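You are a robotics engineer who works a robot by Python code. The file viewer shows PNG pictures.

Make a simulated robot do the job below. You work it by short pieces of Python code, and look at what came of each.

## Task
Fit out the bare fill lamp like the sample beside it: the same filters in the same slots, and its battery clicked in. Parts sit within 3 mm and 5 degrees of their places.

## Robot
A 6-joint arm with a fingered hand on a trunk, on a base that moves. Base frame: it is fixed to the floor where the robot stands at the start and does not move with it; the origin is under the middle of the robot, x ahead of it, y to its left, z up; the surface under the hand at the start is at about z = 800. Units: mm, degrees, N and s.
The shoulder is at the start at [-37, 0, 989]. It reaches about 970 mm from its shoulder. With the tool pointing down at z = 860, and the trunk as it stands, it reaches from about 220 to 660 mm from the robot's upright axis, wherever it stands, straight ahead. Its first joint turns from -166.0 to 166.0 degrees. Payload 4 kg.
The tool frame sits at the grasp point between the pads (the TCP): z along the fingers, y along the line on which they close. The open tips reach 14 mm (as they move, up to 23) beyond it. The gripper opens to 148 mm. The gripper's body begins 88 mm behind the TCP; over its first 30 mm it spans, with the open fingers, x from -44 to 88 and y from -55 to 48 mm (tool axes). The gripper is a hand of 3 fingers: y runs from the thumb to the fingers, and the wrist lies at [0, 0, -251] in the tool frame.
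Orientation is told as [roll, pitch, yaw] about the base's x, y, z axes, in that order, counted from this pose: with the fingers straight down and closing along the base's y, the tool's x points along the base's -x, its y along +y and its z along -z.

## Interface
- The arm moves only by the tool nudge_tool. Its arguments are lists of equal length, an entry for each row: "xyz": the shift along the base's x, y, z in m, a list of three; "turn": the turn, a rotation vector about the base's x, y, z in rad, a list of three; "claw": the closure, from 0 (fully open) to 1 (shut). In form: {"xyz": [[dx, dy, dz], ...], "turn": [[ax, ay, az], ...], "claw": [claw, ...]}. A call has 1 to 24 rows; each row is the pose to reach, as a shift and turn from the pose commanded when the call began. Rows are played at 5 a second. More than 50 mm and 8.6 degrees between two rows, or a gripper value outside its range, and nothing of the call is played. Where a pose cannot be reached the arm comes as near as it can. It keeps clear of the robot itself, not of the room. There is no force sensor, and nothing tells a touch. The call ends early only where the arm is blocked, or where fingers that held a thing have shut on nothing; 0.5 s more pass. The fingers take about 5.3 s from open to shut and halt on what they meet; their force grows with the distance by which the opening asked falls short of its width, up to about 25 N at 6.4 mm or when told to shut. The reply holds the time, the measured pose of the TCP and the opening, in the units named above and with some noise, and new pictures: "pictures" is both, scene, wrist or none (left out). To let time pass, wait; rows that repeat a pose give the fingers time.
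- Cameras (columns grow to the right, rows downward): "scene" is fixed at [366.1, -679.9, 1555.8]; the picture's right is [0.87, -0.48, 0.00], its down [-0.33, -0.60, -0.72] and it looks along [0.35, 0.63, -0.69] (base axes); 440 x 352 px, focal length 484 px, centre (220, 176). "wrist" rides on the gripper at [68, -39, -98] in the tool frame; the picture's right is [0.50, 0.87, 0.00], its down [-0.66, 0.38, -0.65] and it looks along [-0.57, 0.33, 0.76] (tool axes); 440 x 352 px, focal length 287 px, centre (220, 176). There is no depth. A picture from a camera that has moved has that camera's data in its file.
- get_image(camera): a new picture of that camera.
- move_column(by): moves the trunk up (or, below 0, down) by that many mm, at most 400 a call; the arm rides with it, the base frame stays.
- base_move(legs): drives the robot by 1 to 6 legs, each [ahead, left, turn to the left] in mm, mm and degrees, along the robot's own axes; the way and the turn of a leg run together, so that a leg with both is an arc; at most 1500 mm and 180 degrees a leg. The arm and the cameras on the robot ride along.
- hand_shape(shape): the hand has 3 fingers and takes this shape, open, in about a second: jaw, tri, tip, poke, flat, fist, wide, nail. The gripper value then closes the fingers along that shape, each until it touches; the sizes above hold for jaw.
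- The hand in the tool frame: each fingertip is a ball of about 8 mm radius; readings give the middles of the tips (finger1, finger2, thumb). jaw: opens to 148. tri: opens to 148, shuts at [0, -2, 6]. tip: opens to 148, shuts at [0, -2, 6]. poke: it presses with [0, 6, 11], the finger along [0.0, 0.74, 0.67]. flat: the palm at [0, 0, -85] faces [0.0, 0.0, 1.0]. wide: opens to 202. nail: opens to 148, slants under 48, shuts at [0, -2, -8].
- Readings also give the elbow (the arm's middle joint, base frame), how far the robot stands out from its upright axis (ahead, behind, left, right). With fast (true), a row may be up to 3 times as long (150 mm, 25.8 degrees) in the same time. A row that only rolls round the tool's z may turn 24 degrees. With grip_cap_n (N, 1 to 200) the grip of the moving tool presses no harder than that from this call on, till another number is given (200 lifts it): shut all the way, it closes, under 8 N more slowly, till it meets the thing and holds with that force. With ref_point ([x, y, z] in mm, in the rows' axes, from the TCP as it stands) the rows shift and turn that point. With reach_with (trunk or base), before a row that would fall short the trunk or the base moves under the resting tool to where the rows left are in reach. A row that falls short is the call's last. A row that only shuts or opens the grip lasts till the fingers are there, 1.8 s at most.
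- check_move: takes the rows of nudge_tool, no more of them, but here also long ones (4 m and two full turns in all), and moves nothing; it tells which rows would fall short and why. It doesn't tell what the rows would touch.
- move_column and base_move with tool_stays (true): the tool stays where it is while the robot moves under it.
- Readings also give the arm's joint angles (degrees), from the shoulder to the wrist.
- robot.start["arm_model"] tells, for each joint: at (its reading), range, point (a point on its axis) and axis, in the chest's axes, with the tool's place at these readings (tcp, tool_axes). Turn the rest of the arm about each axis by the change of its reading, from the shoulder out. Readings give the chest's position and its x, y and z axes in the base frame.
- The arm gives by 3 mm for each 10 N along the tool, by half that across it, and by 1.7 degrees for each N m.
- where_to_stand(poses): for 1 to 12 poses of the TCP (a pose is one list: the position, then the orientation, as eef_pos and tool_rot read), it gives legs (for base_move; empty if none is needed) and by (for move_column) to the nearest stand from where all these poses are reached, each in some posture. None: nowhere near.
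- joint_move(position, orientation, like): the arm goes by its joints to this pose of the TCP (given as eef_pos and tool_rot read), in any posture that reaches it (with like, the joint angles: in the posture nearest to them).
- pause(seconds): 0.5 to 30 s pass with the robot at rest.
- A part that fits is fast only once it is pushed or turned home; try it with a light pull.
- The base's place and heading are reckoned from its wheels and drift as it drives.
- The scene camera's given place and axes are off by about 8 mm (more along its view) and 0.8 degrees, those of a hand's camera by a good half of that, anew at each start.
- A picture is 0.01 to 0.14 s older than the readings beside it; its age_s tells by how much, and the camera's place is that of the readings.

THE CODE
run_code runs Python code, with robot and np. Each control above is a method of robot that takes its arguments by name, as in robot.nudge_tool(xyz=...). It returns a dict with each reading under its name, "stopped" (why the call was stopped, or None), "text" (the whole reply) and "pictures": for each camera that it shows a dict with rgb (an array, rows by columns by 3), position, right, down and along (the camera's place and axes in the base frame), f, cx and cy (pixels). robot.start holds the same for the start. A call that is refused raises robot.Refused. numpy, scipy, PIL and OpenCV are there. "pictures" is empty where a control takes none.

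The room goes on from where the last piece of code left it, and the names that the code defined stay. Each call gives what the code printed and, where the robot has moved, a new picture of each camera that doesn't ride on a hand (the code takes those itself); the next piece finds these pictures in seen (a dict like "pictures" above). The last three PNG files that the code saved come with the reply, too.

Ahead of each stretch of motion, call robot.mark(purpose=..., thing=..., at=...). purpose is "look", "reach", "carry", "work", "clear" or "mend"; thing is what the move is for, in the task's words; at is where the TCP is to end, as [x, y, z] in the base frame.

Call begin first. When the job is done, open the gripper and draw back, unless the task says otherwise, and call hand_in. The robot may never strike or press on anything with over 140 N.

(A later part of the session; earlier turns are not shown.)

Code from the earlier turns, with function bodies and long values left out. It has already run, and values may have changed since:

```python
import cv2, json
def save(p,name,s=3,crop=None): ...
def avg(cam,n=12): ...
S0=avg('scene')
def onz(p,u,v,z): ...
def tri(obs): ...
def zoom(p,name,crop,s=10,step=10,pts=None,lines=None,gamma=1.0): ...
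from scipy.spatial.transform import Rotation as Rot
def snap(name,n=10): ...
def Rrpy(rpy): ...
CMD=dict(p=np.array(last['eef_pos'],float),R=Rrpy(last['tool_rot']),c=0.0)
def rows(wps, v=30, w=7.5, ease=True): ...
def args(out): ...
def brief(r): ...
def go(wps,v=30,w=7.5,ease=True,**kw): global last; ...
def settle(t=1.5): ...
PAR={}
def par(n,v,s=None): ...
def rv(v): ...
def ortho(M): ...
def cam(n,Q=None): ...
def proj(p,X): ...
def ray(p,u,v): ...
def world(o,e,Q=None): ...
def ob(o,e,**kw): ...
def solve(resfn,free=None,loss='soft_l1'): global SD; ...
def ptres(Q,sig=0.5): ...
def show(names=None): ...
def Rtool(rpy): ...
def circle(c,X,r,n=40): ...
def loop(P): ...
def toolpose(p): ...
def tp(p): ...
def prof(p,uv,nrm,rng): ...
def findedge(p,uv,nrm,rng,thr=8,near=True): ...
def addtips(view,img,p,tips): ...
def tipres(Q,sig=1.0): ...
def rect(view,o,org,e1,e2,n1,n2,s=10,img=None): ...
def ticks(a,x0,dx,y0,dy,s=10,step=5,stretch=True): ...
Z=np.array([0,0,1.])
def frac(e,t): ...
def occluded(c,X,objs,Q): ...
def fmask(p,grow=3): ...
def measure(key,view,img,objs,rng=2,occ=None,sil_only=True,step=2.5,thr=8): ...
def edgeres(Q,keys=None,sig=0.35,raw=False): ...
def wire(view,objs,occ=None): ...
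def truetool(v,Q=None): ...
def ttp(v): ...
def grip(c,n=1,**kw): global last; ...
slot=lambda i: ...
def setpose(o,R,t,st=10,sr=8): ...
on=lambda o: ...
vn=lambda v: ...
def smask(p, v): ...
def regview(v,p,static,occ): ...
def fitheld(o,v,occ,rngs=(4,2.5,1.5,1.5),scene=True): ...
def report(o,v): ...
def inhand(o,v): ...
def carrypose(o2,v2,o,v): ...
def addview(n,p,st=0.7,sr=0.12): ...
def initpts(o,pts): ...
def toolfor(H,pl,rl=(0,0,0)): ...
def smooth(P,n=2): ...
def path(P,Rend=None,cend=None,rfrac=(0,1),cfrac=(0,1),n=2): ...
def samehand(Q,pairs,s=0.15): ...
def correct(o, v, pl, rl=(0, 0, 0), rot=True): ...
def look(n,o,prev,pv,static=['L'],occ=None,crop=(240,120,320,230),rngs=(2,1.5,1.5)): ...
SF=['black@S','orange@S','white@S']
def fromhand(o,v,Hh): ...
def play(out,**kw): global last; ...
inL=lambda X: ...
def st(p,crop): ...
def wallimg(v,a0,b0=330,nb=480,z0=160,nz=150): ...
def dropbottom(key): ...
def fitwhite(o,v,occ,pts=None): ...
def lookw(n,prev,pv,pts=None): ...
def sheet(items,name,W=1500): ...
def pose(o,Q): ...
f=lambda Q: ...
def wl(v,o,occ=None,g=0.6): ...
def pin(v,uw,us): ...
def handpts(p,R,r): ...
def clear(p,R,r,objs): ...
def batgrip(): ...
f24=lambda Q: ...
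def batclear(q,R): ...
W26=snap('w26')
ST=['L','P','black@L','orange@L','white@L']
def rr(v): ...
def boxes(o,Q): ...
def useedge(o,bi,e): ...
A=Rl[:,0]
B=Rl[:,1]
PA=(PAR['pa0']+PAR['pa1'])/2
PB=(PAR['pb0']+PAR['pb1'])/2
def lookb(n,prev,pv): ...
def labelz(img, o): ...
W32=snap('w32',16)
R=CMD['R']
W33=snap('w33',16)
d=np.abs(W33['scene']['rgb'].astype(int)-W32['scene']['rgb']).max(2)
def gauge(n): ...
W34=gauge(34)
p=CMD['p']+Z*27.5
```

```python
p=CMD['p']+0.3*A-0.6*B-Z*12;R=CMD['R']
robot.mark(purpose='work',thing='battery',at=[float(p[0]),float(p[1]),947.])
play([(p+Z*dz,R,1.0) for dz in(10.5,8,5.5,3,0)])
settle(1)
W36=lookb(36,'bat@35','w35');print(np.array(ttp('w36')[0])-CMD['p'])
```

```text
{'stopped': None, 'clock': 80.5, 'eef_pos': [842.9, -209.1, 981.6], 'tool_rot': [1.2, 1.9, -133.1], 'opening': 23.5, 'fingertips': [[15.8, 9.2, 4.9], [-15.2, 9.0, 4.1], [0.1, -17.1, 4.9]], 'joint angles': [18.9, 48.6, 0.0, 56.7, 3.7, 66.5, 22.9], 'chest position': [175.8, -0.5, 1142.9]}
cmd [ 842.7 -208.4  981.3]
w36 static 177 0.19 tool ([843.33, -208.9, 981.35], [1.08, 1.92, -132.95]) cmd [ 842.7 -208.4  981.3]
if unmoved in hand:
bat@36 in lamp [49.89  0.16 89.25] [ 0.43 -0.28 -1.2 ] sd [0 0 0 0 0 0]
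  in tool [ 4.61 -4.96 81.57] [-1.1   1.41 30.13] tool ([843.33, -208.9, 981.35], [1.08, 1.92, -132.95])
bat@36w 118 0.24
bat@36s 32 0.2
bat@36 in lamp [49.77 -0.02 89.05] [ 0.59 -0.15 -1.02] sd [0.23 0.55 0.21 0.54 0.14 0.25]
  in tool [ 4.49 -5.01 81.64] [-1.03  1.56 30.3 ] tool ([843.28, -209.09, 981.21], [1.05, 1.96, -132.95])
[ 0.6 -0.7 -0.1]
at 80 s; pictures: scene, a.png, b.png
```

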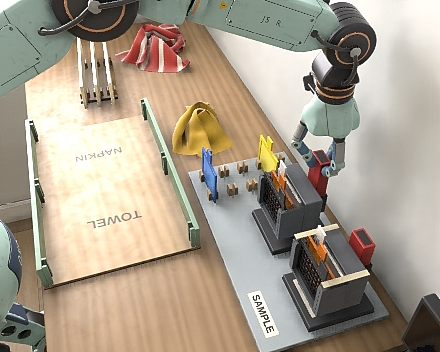

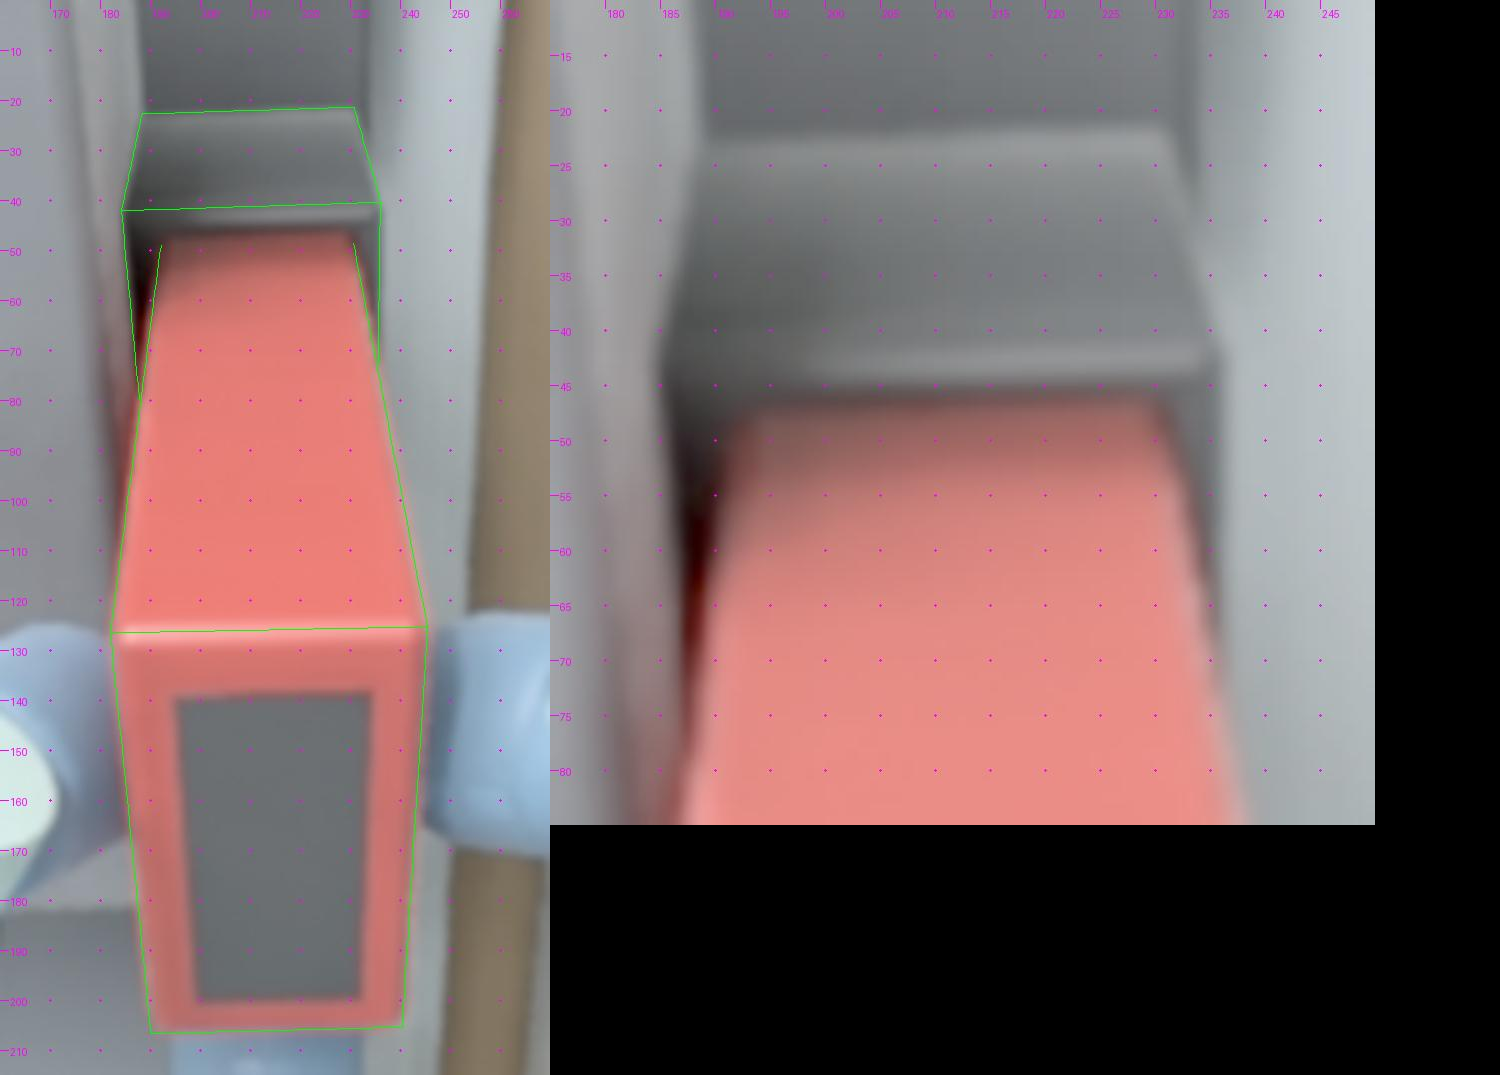

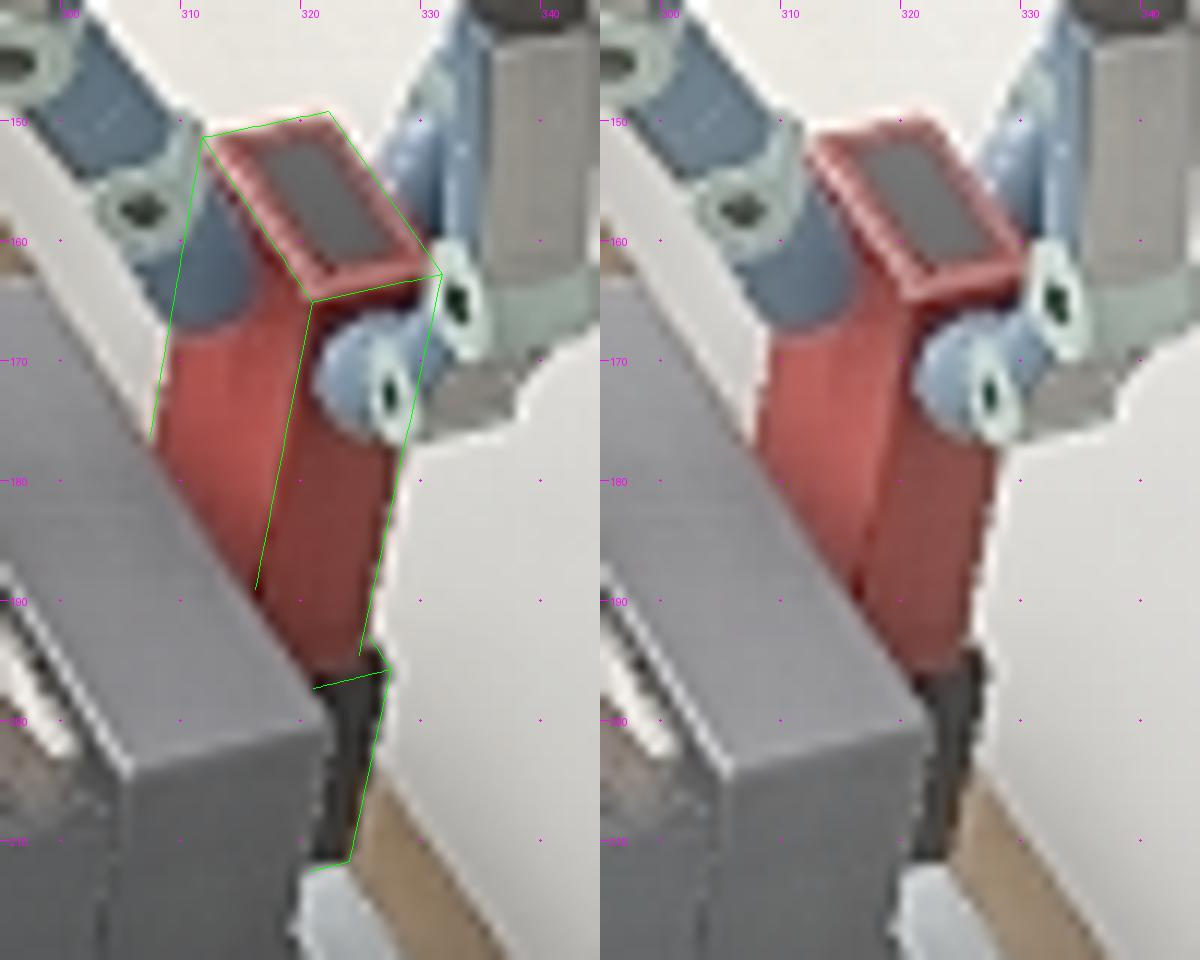

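```python
p0=CMD['p'].copy();R=CMD['R'];pe=p0+0.6*B;pe[2]=937.0
zs=[977,971,965,959,953,948,944,941,939,937]
play([(p0+(pe-p0)*(p0[2]-z)/(p0[2]-pe[2]),R,1.0) for z in zs])
settle(1)
W37=gauge(37);save(W37,'w.png',2);zoom(W37['scene'],'b.png',(295,140,345,220),10,gamma=0.6)
```

```text
{'stopped': None, 'clock': 82.7, 'eef_pos': [843.5, -207.8, 945.4], 'tool_rot': [1.5, 2.1, -133.1], 'opening': 25.1, 'fingertips': [[16.5, 9.7, 5.4], [-15.2, 9.0, 4.1], [-0.2, -18.2, 3.6]], 'joint angles': [18.7, 50.7, 0.0, 58.7, 3.9, 62.2, 22.7], 'chest position': [174.1, 0.0, 1142.7]}
cmd [ 842.8 -207.8  937. ]
w37 static 197 0.22 tool ([842.14, -207.54, 947.11], [1.44, 2.02, -133.02]) cmd [ 842.8 -207.8  937. ]
sample ([49.66, -0.32, 144.0], np.float64(77.7)) mine ([48.97, -0.32, 143.61], np.float64(50.0))
label in hand 215.74460948730234 170.03929084810733 2087 lag [-0.7  0.3 10.1]
at 83 s; pictures: scene, w.png, b.png
```

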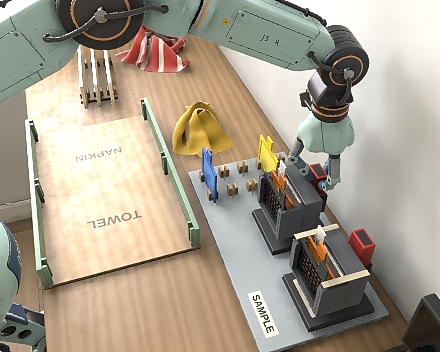

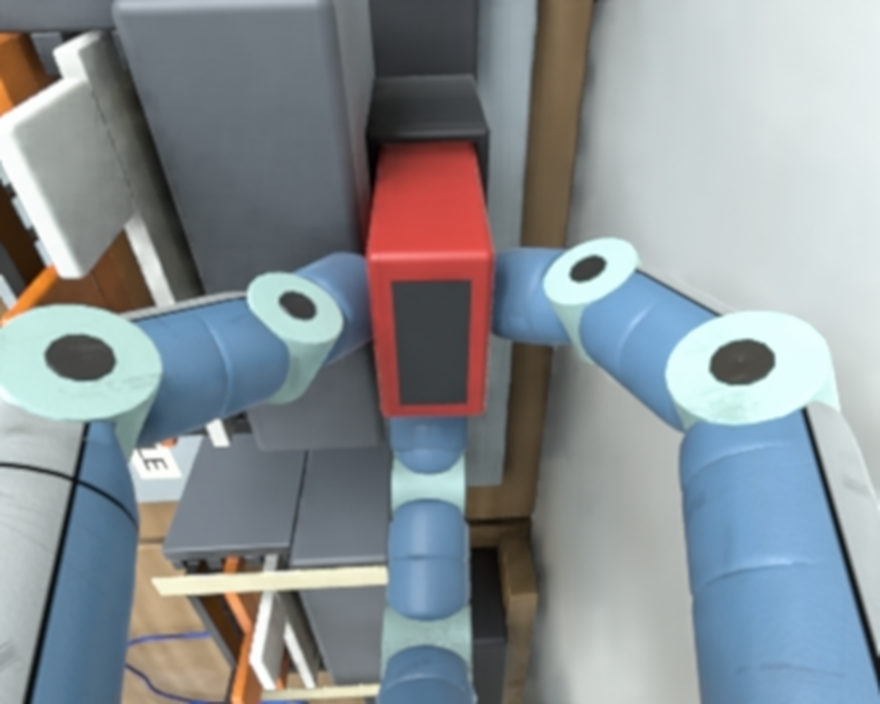

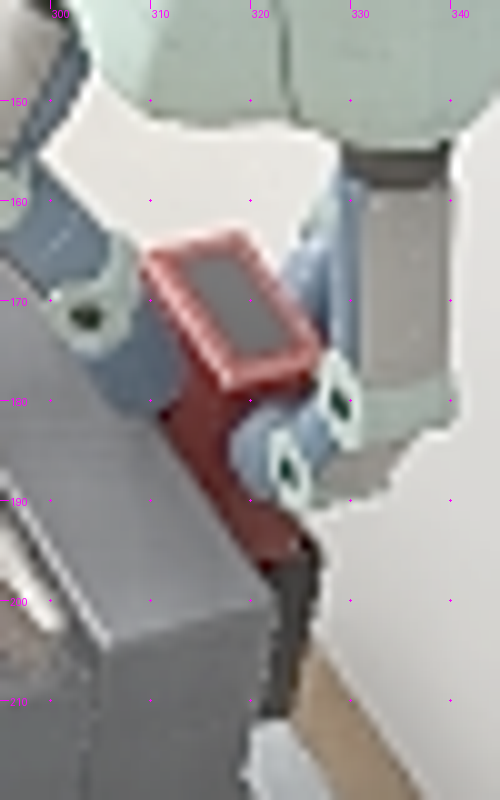

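```python
p=CMD['p'].copy();R=CMD['R']
robot.mark(purpose='work',thing='battery',at=[float(p[0]),float(p[1]),948.])
play([(np.array([p[0],p[1],z]),R,1.0) for z in(942,947,950.5,953)])
settle(1)
W38=gauge(38)
```

```text
{'stopped': None, 'clock': 83.8, 'eef_pos': [844.5, -207.6, 947.6], 'tool_rot': [1.1, 1.9, -133.0], 'opening': 24.0, 'fingertips': [[16.5, 9.7, 5.4], [-15.2, 9.0, 4.1], [0.1, -18.0, 5.2]], 'joint angles': [18.7, 50.6, 0.0, 58.1, 3.8, 63.1, 22.8], 'chest position': [176.3, 0.5, 1143.4]}
cmd [ 842.8 -207.8  953. ]
w38 static 197 0.27 tool ([843.73, -207.95, 948.97], [1.09, 1.79, -132.96]) cmd [ 842.8 -207.8  953. ]
sample ([49.56, -0.32, 144.24], np.float64(77.5)) mine ([50.13, -0.32, 144.75], np.float64(51.4))
label in hand 215.06207892204043 167.59576515880656 2078 lag [ 0.9 -0.1 -4. ]
at 84 s; pictures: scene
```

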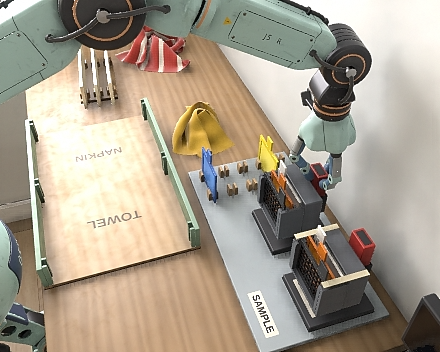

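```python
p=CMD['p'].copy();R=Rot.from_euler('z',1.1,degrees=True)*CMD['R']
robot.mark(purpose='work',thing='battery',at=[float(p[0]),float(p[1]),946.])
play([(np.array([p[0],p[1],z]),R,1.0) for z in(949,944,940,936.5,933.5,931)])
settle(1)
W39=gauge(39);save(W39,'w.png',2);zoom(W39['scene'],'b.png',(295,140,345,220),10,gamma=0.6)
```

```text
{'stopped': None, 'clock': 85.2, 'eef_pos': [843.8, -208.4, 946.3], 'tool_rot': [1.4, 2.1, -132.4], 'opening': 25.2, 'fingertips': [[16.5, 9.7, 5.4], [-14.9, 8.6, 3.3], [0.3, -16.7, 3.5]], 'joint angles': [18.8, 51.2, 0.0, 57.9, 4.0, 62.7, 21.9], 'chest position': [173.8, 1.6, 1143.0]}
cmd [ 842.8 -207.8  931. ]
w39 static 203 0.22 tool ([842.5, -207.5, 946.74], [1.23, 2.1, -132.36]) cmd [ 842.8 -207.8  931. ]
sample ([49.68, -0.32, 144.02], np.float64(77.4)) mine ([49.66, -0.32, 143.66], np.float64(51.8))
label in hand 217.14805941542886 170.6569238140872 2087 lag [-0.3  0.3 15.7]
at 85 s; pictures: scene, w.png, b.png
```

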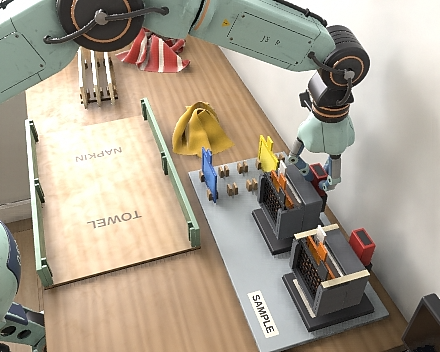

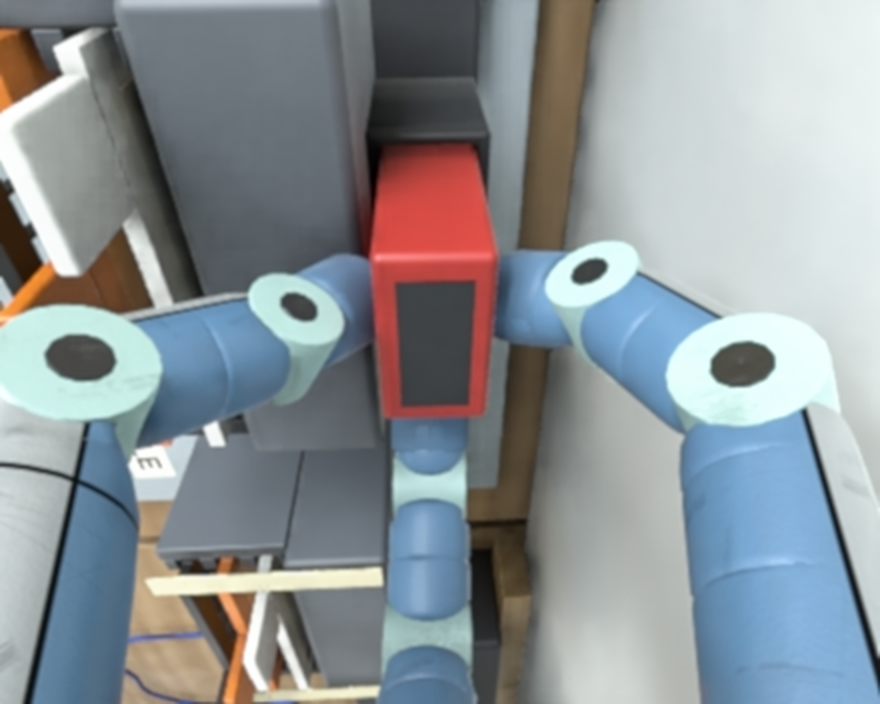

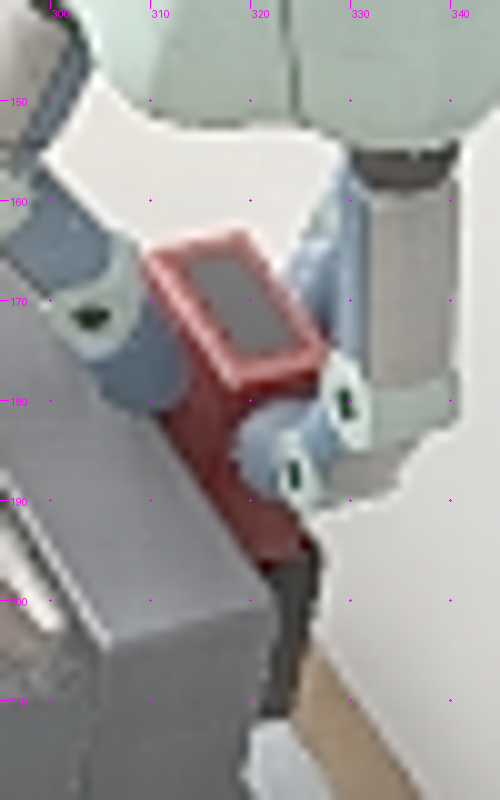

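```python
p=CMD['p'].copy();R=Rot.from_euler('z',-0.8,degrees=True)*CMD['R']
robot.mark(purpose='work',thing='battery',at=[float(p[0]),float(p[1]),948.])
play([(np.array([p[0],p[1],z]),R,1.0) for z in(936,942,946.5,948.8,950.0)])
settle(1)
W40=gauge(40)
```

```text
{'stopped': None, 'clock': 86.4, 'eef_pos': [843.7, -207.3, 947.0], 'tool_rot': [0.9, 2.0, -132.7], 'opening': 24.3, 'fingertips': [[16.5, 9.7, 5.4], [-15.3, 9.6, 5.0], [-0.3, -17.3, 5.3]], 'joint angles': [18.8, 51.0, 0.0, 57.7, 4.1, 63.4, 22.4], 'chest position': [175.8, -1.4, 1142.4]}
cmd [ 842.8 -207.8  950. ]
w40 static 182 0.39 tool ([844.32, -206.46, 949.01], [0.5, 1.75, -132.69]) cmd [ 842.8 -207.8  950. ]
sample ([49.64, -0.32, 144.0], np.float64(77.9)) mine ([49.87, -0.32, 143.65], np.float64(49.5))
label in hand 215.20909090909092 168.06985645933014 2090 lag [ 1.5  1.3 -1. ]
at 86 s; pictures: scene
```

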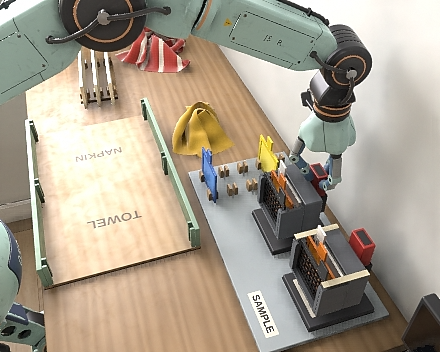

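```python
end=np.array([715,-150,1050.])
robot.mark(purpose='clear',thing='battery',at=[float(x) for x in end])
grip(0.76,1)
p=CMD['p']
go(path([p+Z*45,p+Z*75-A*45+B*10,end],[0,0,-101.6],0.6,rfrac=(0.3,1),cfrac=(0.45,1)),v=20)
settle(1.5)
W41=snap('w41',16);addview('w41',W41);save(W41,'w.png',3)
print('sample',labelz(W41['scene'],'S'),'mine',labelz(W41['scene'],'L'))
save(W41['scene'],'s2.png',5,(180,110,400,352))
```

```text
{'stopped': None, 'clock': 87.6, 'eef_pos': [844.2, -207.4, 948.6], 'tool_rot': [0.9, 2.0, -132.8], 'opening': 34.5, 'fingertips': [[22.1, 12.7, 6.4], [-21.2, 11.8, 5.0], [-0.3, -25.0, 6.3]], 'joint angles': [18.8, 50.9, 0.0, 57.6, 4.1, 63.6, 22.4], 'chest position': [175.6, -1.2, 1142.6]}
{'stopped': None, 'clock': 90.3, 'eef_pos': [716.5, -149.2, 1049.3], 'tool_rot': [0.0, -0.1, -101.6], 'opening': 58.6, 'fingertips': [[32.6, 19.0, 5.4], [-33.7, 19.0, 6.2], [0.8, -37.2, 6.8]], 'joint angles': [16.9, 23.0, 0.0, 91.8, 2.0, 58.7, -6.2], 'chest position': [175.6, -1.3, 1142.5]}
cmd [ 715. -150. 1050.] [   0.     0.  -101.6] 0.6 rows 11
sample ([49.61, -0.32, 144.18], np.float64(79.7)) mine ([49.89, -0.32, 144.0], np.float64(47.9))
at 90 s; pictures: scene, w.png, s2.png
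```

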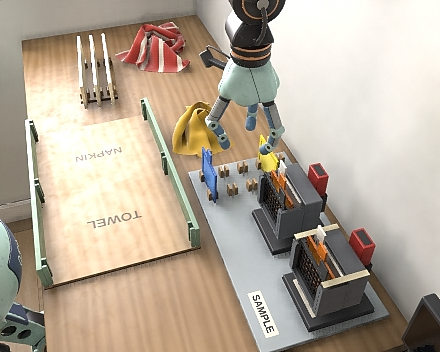

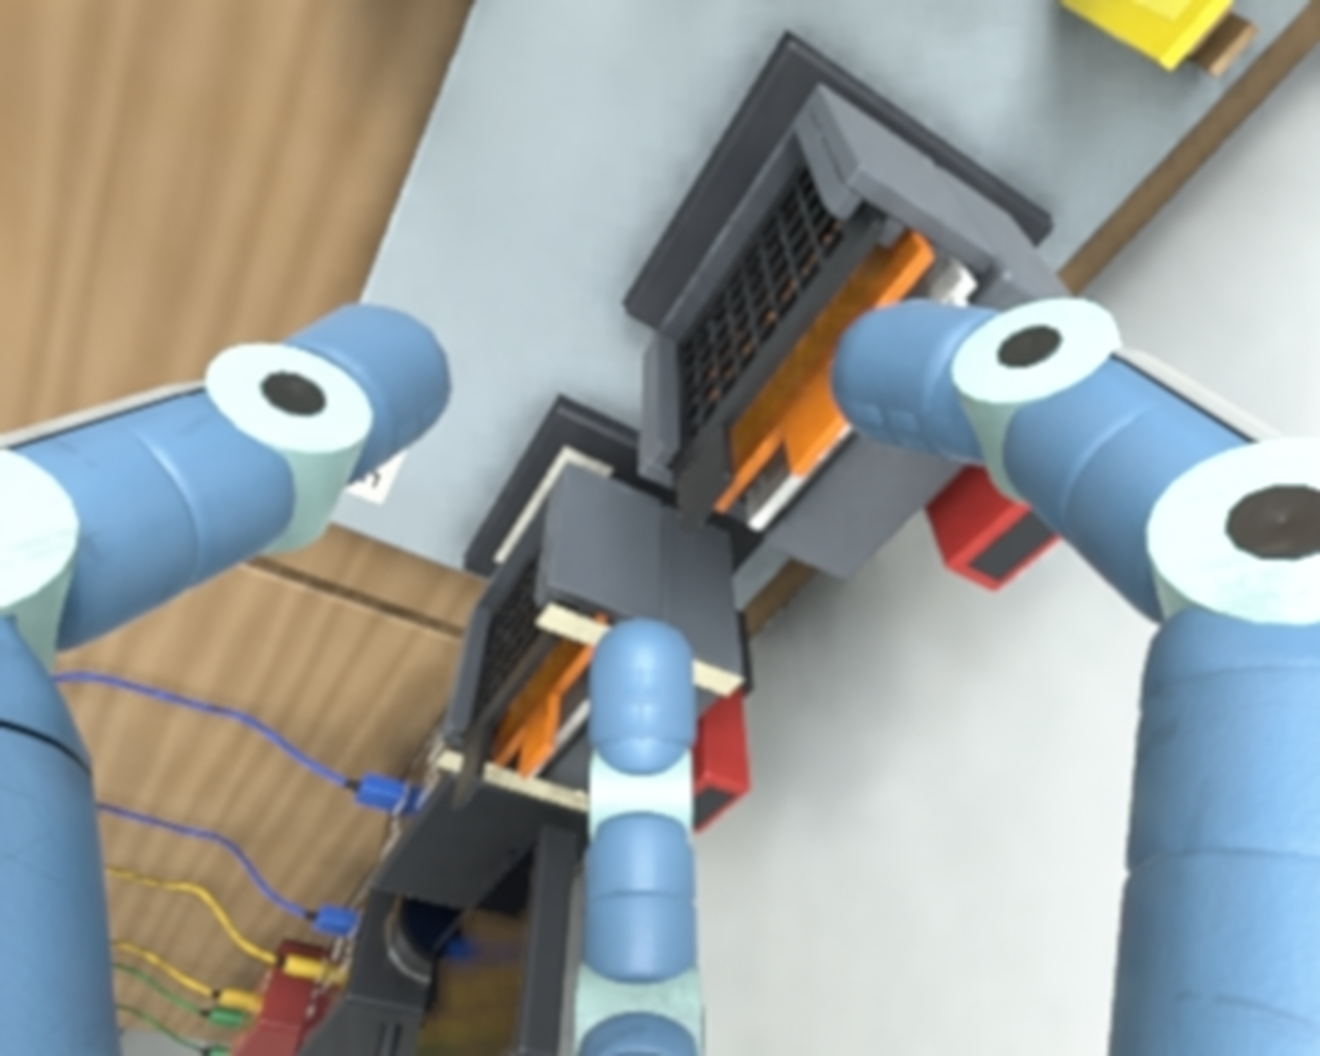

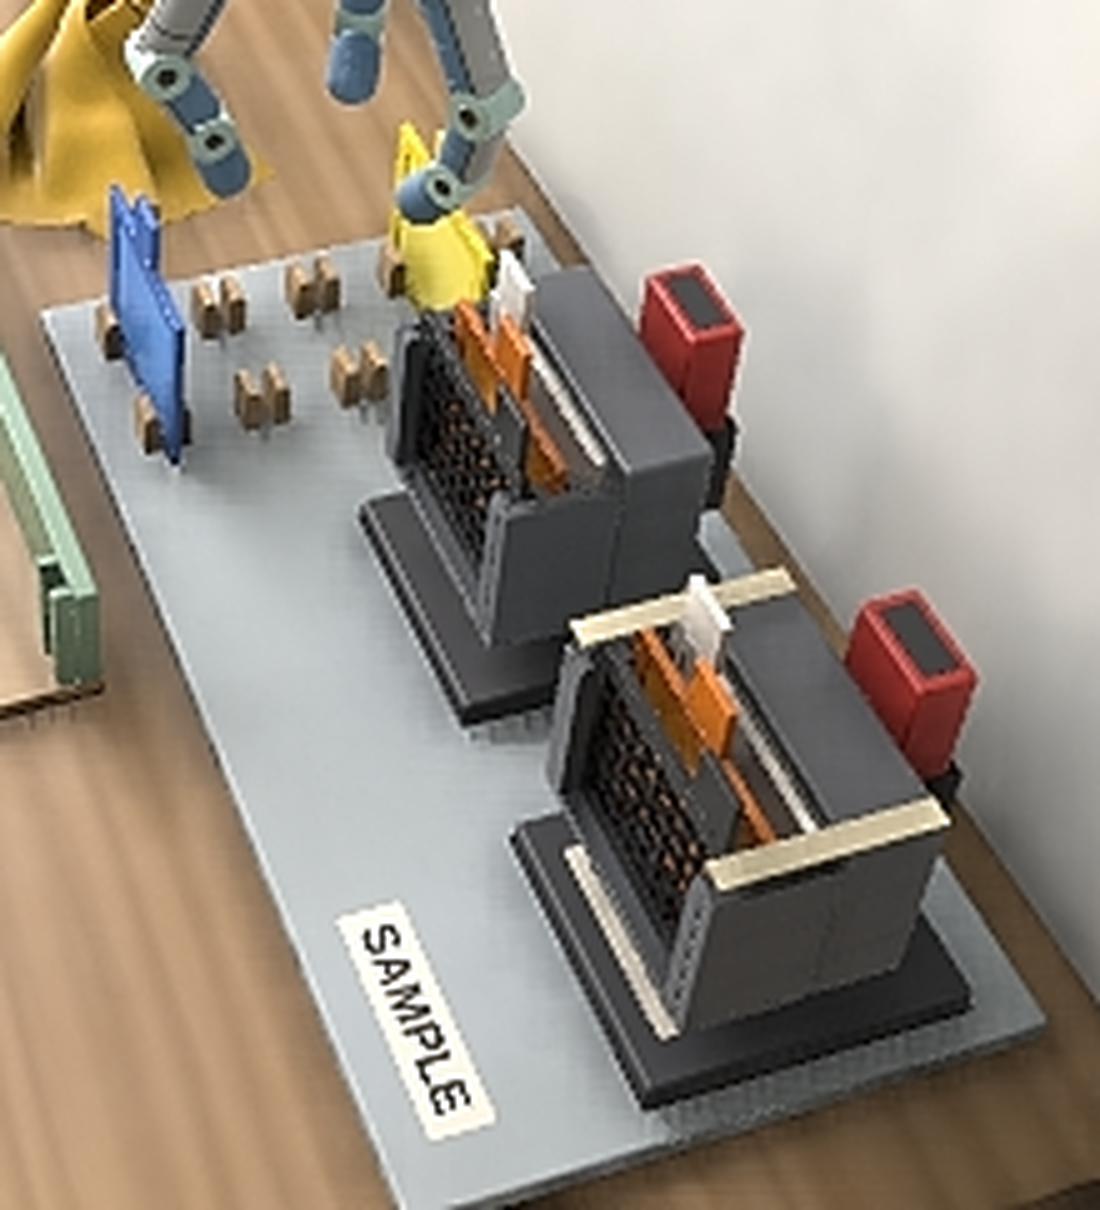

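```python
Rl,tl=pose('L',PAR);Rs,ts=pose('S',PAR)
M=['black@L','orange@L','white@L']
for i,o in enumerate(M): setpose(o,Rl,tl+Rl@[PAR['s1']+i*PAR['sp'],0,43.5],4,1)
setpose('bat@L',Rl,tl+Rl@[PA,PB,55.3],4,1.5);M.append('bat@L');occ=['L','P','S']+M
regview('w41',W41,['L'],occ);W41['scene']['mask']=smask(W41['scene'],'w41')
for rng in(2.5,1.5):
    measure('Fw','w41',W41,M,rng,occ=occ);measure('Fs','s0',W41['scene'],M,1.3,occ=occ,step=1.5);measure('F26','w26',W26,M[:3],rng,occ=occ[:-1])
    solve(lambda Q:edgeres(Q,['Fw','Fs','F26']),sum([on(o) for o in M],[]))
for o,s in zip(M,SF+['bat@S']):
    R,t=pose(o,PAR);print(o,Rl.T@(t-tl),np.degrees(Rot.from_matrix(Rl.T@R).as_rotvec()),'sample',Rs.T@(pose(s,PAR)[1]-ts))
zoom(W41['scene'],'a.png',(245,150,345,260),9,gamma=0.7,lines=wire('s0',M,occ))
d=np.abs(W41['scene']['rgb'].astype(int)-S0['rgb']).max(2);save(np.clip(d*3,0,255).astype(np.uint8),'b.png',2)
```

```text
w41 static 272 0.14 tool ([715.99, -150.24, 1050.33], [0.02, -0.18, -101.4]) cmd [ 715. -150. 1050.]
black@L [-35.9  -0.6  42.5] [ 0.2 -0.3  0. ] sample [-36.    2.9  44.2]
orange@L [-22.5   0.2  44.3] [-0.   0.5 -0.1] sample [-22.    0.5  43.2]
white@L [-7.9 -0.  44.6] [ 0.4  0.2 -0.3] sample [-8.   0.1 44.3]
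bat@L [50.6  0.8 54.5] [ 0.8 -0.4 -0.8] sample [49.8 -0.5 55.3]
at 90 s; pictures: a.png, b.png
```

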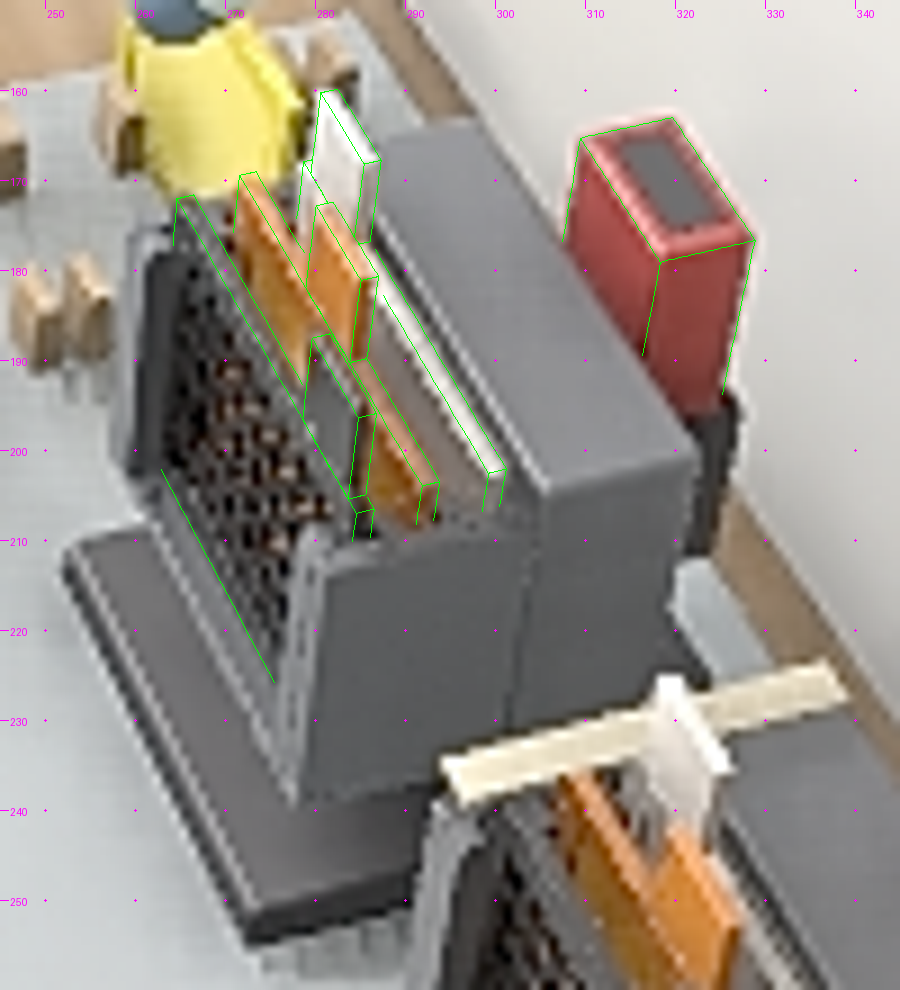

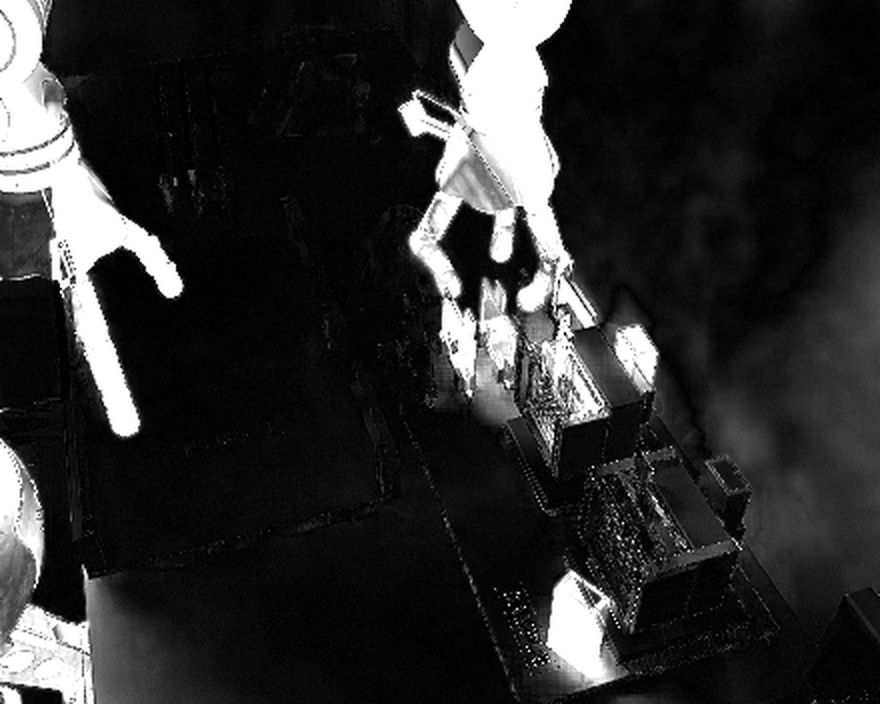

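Request:
hand_in()

```text
Handed in.
```

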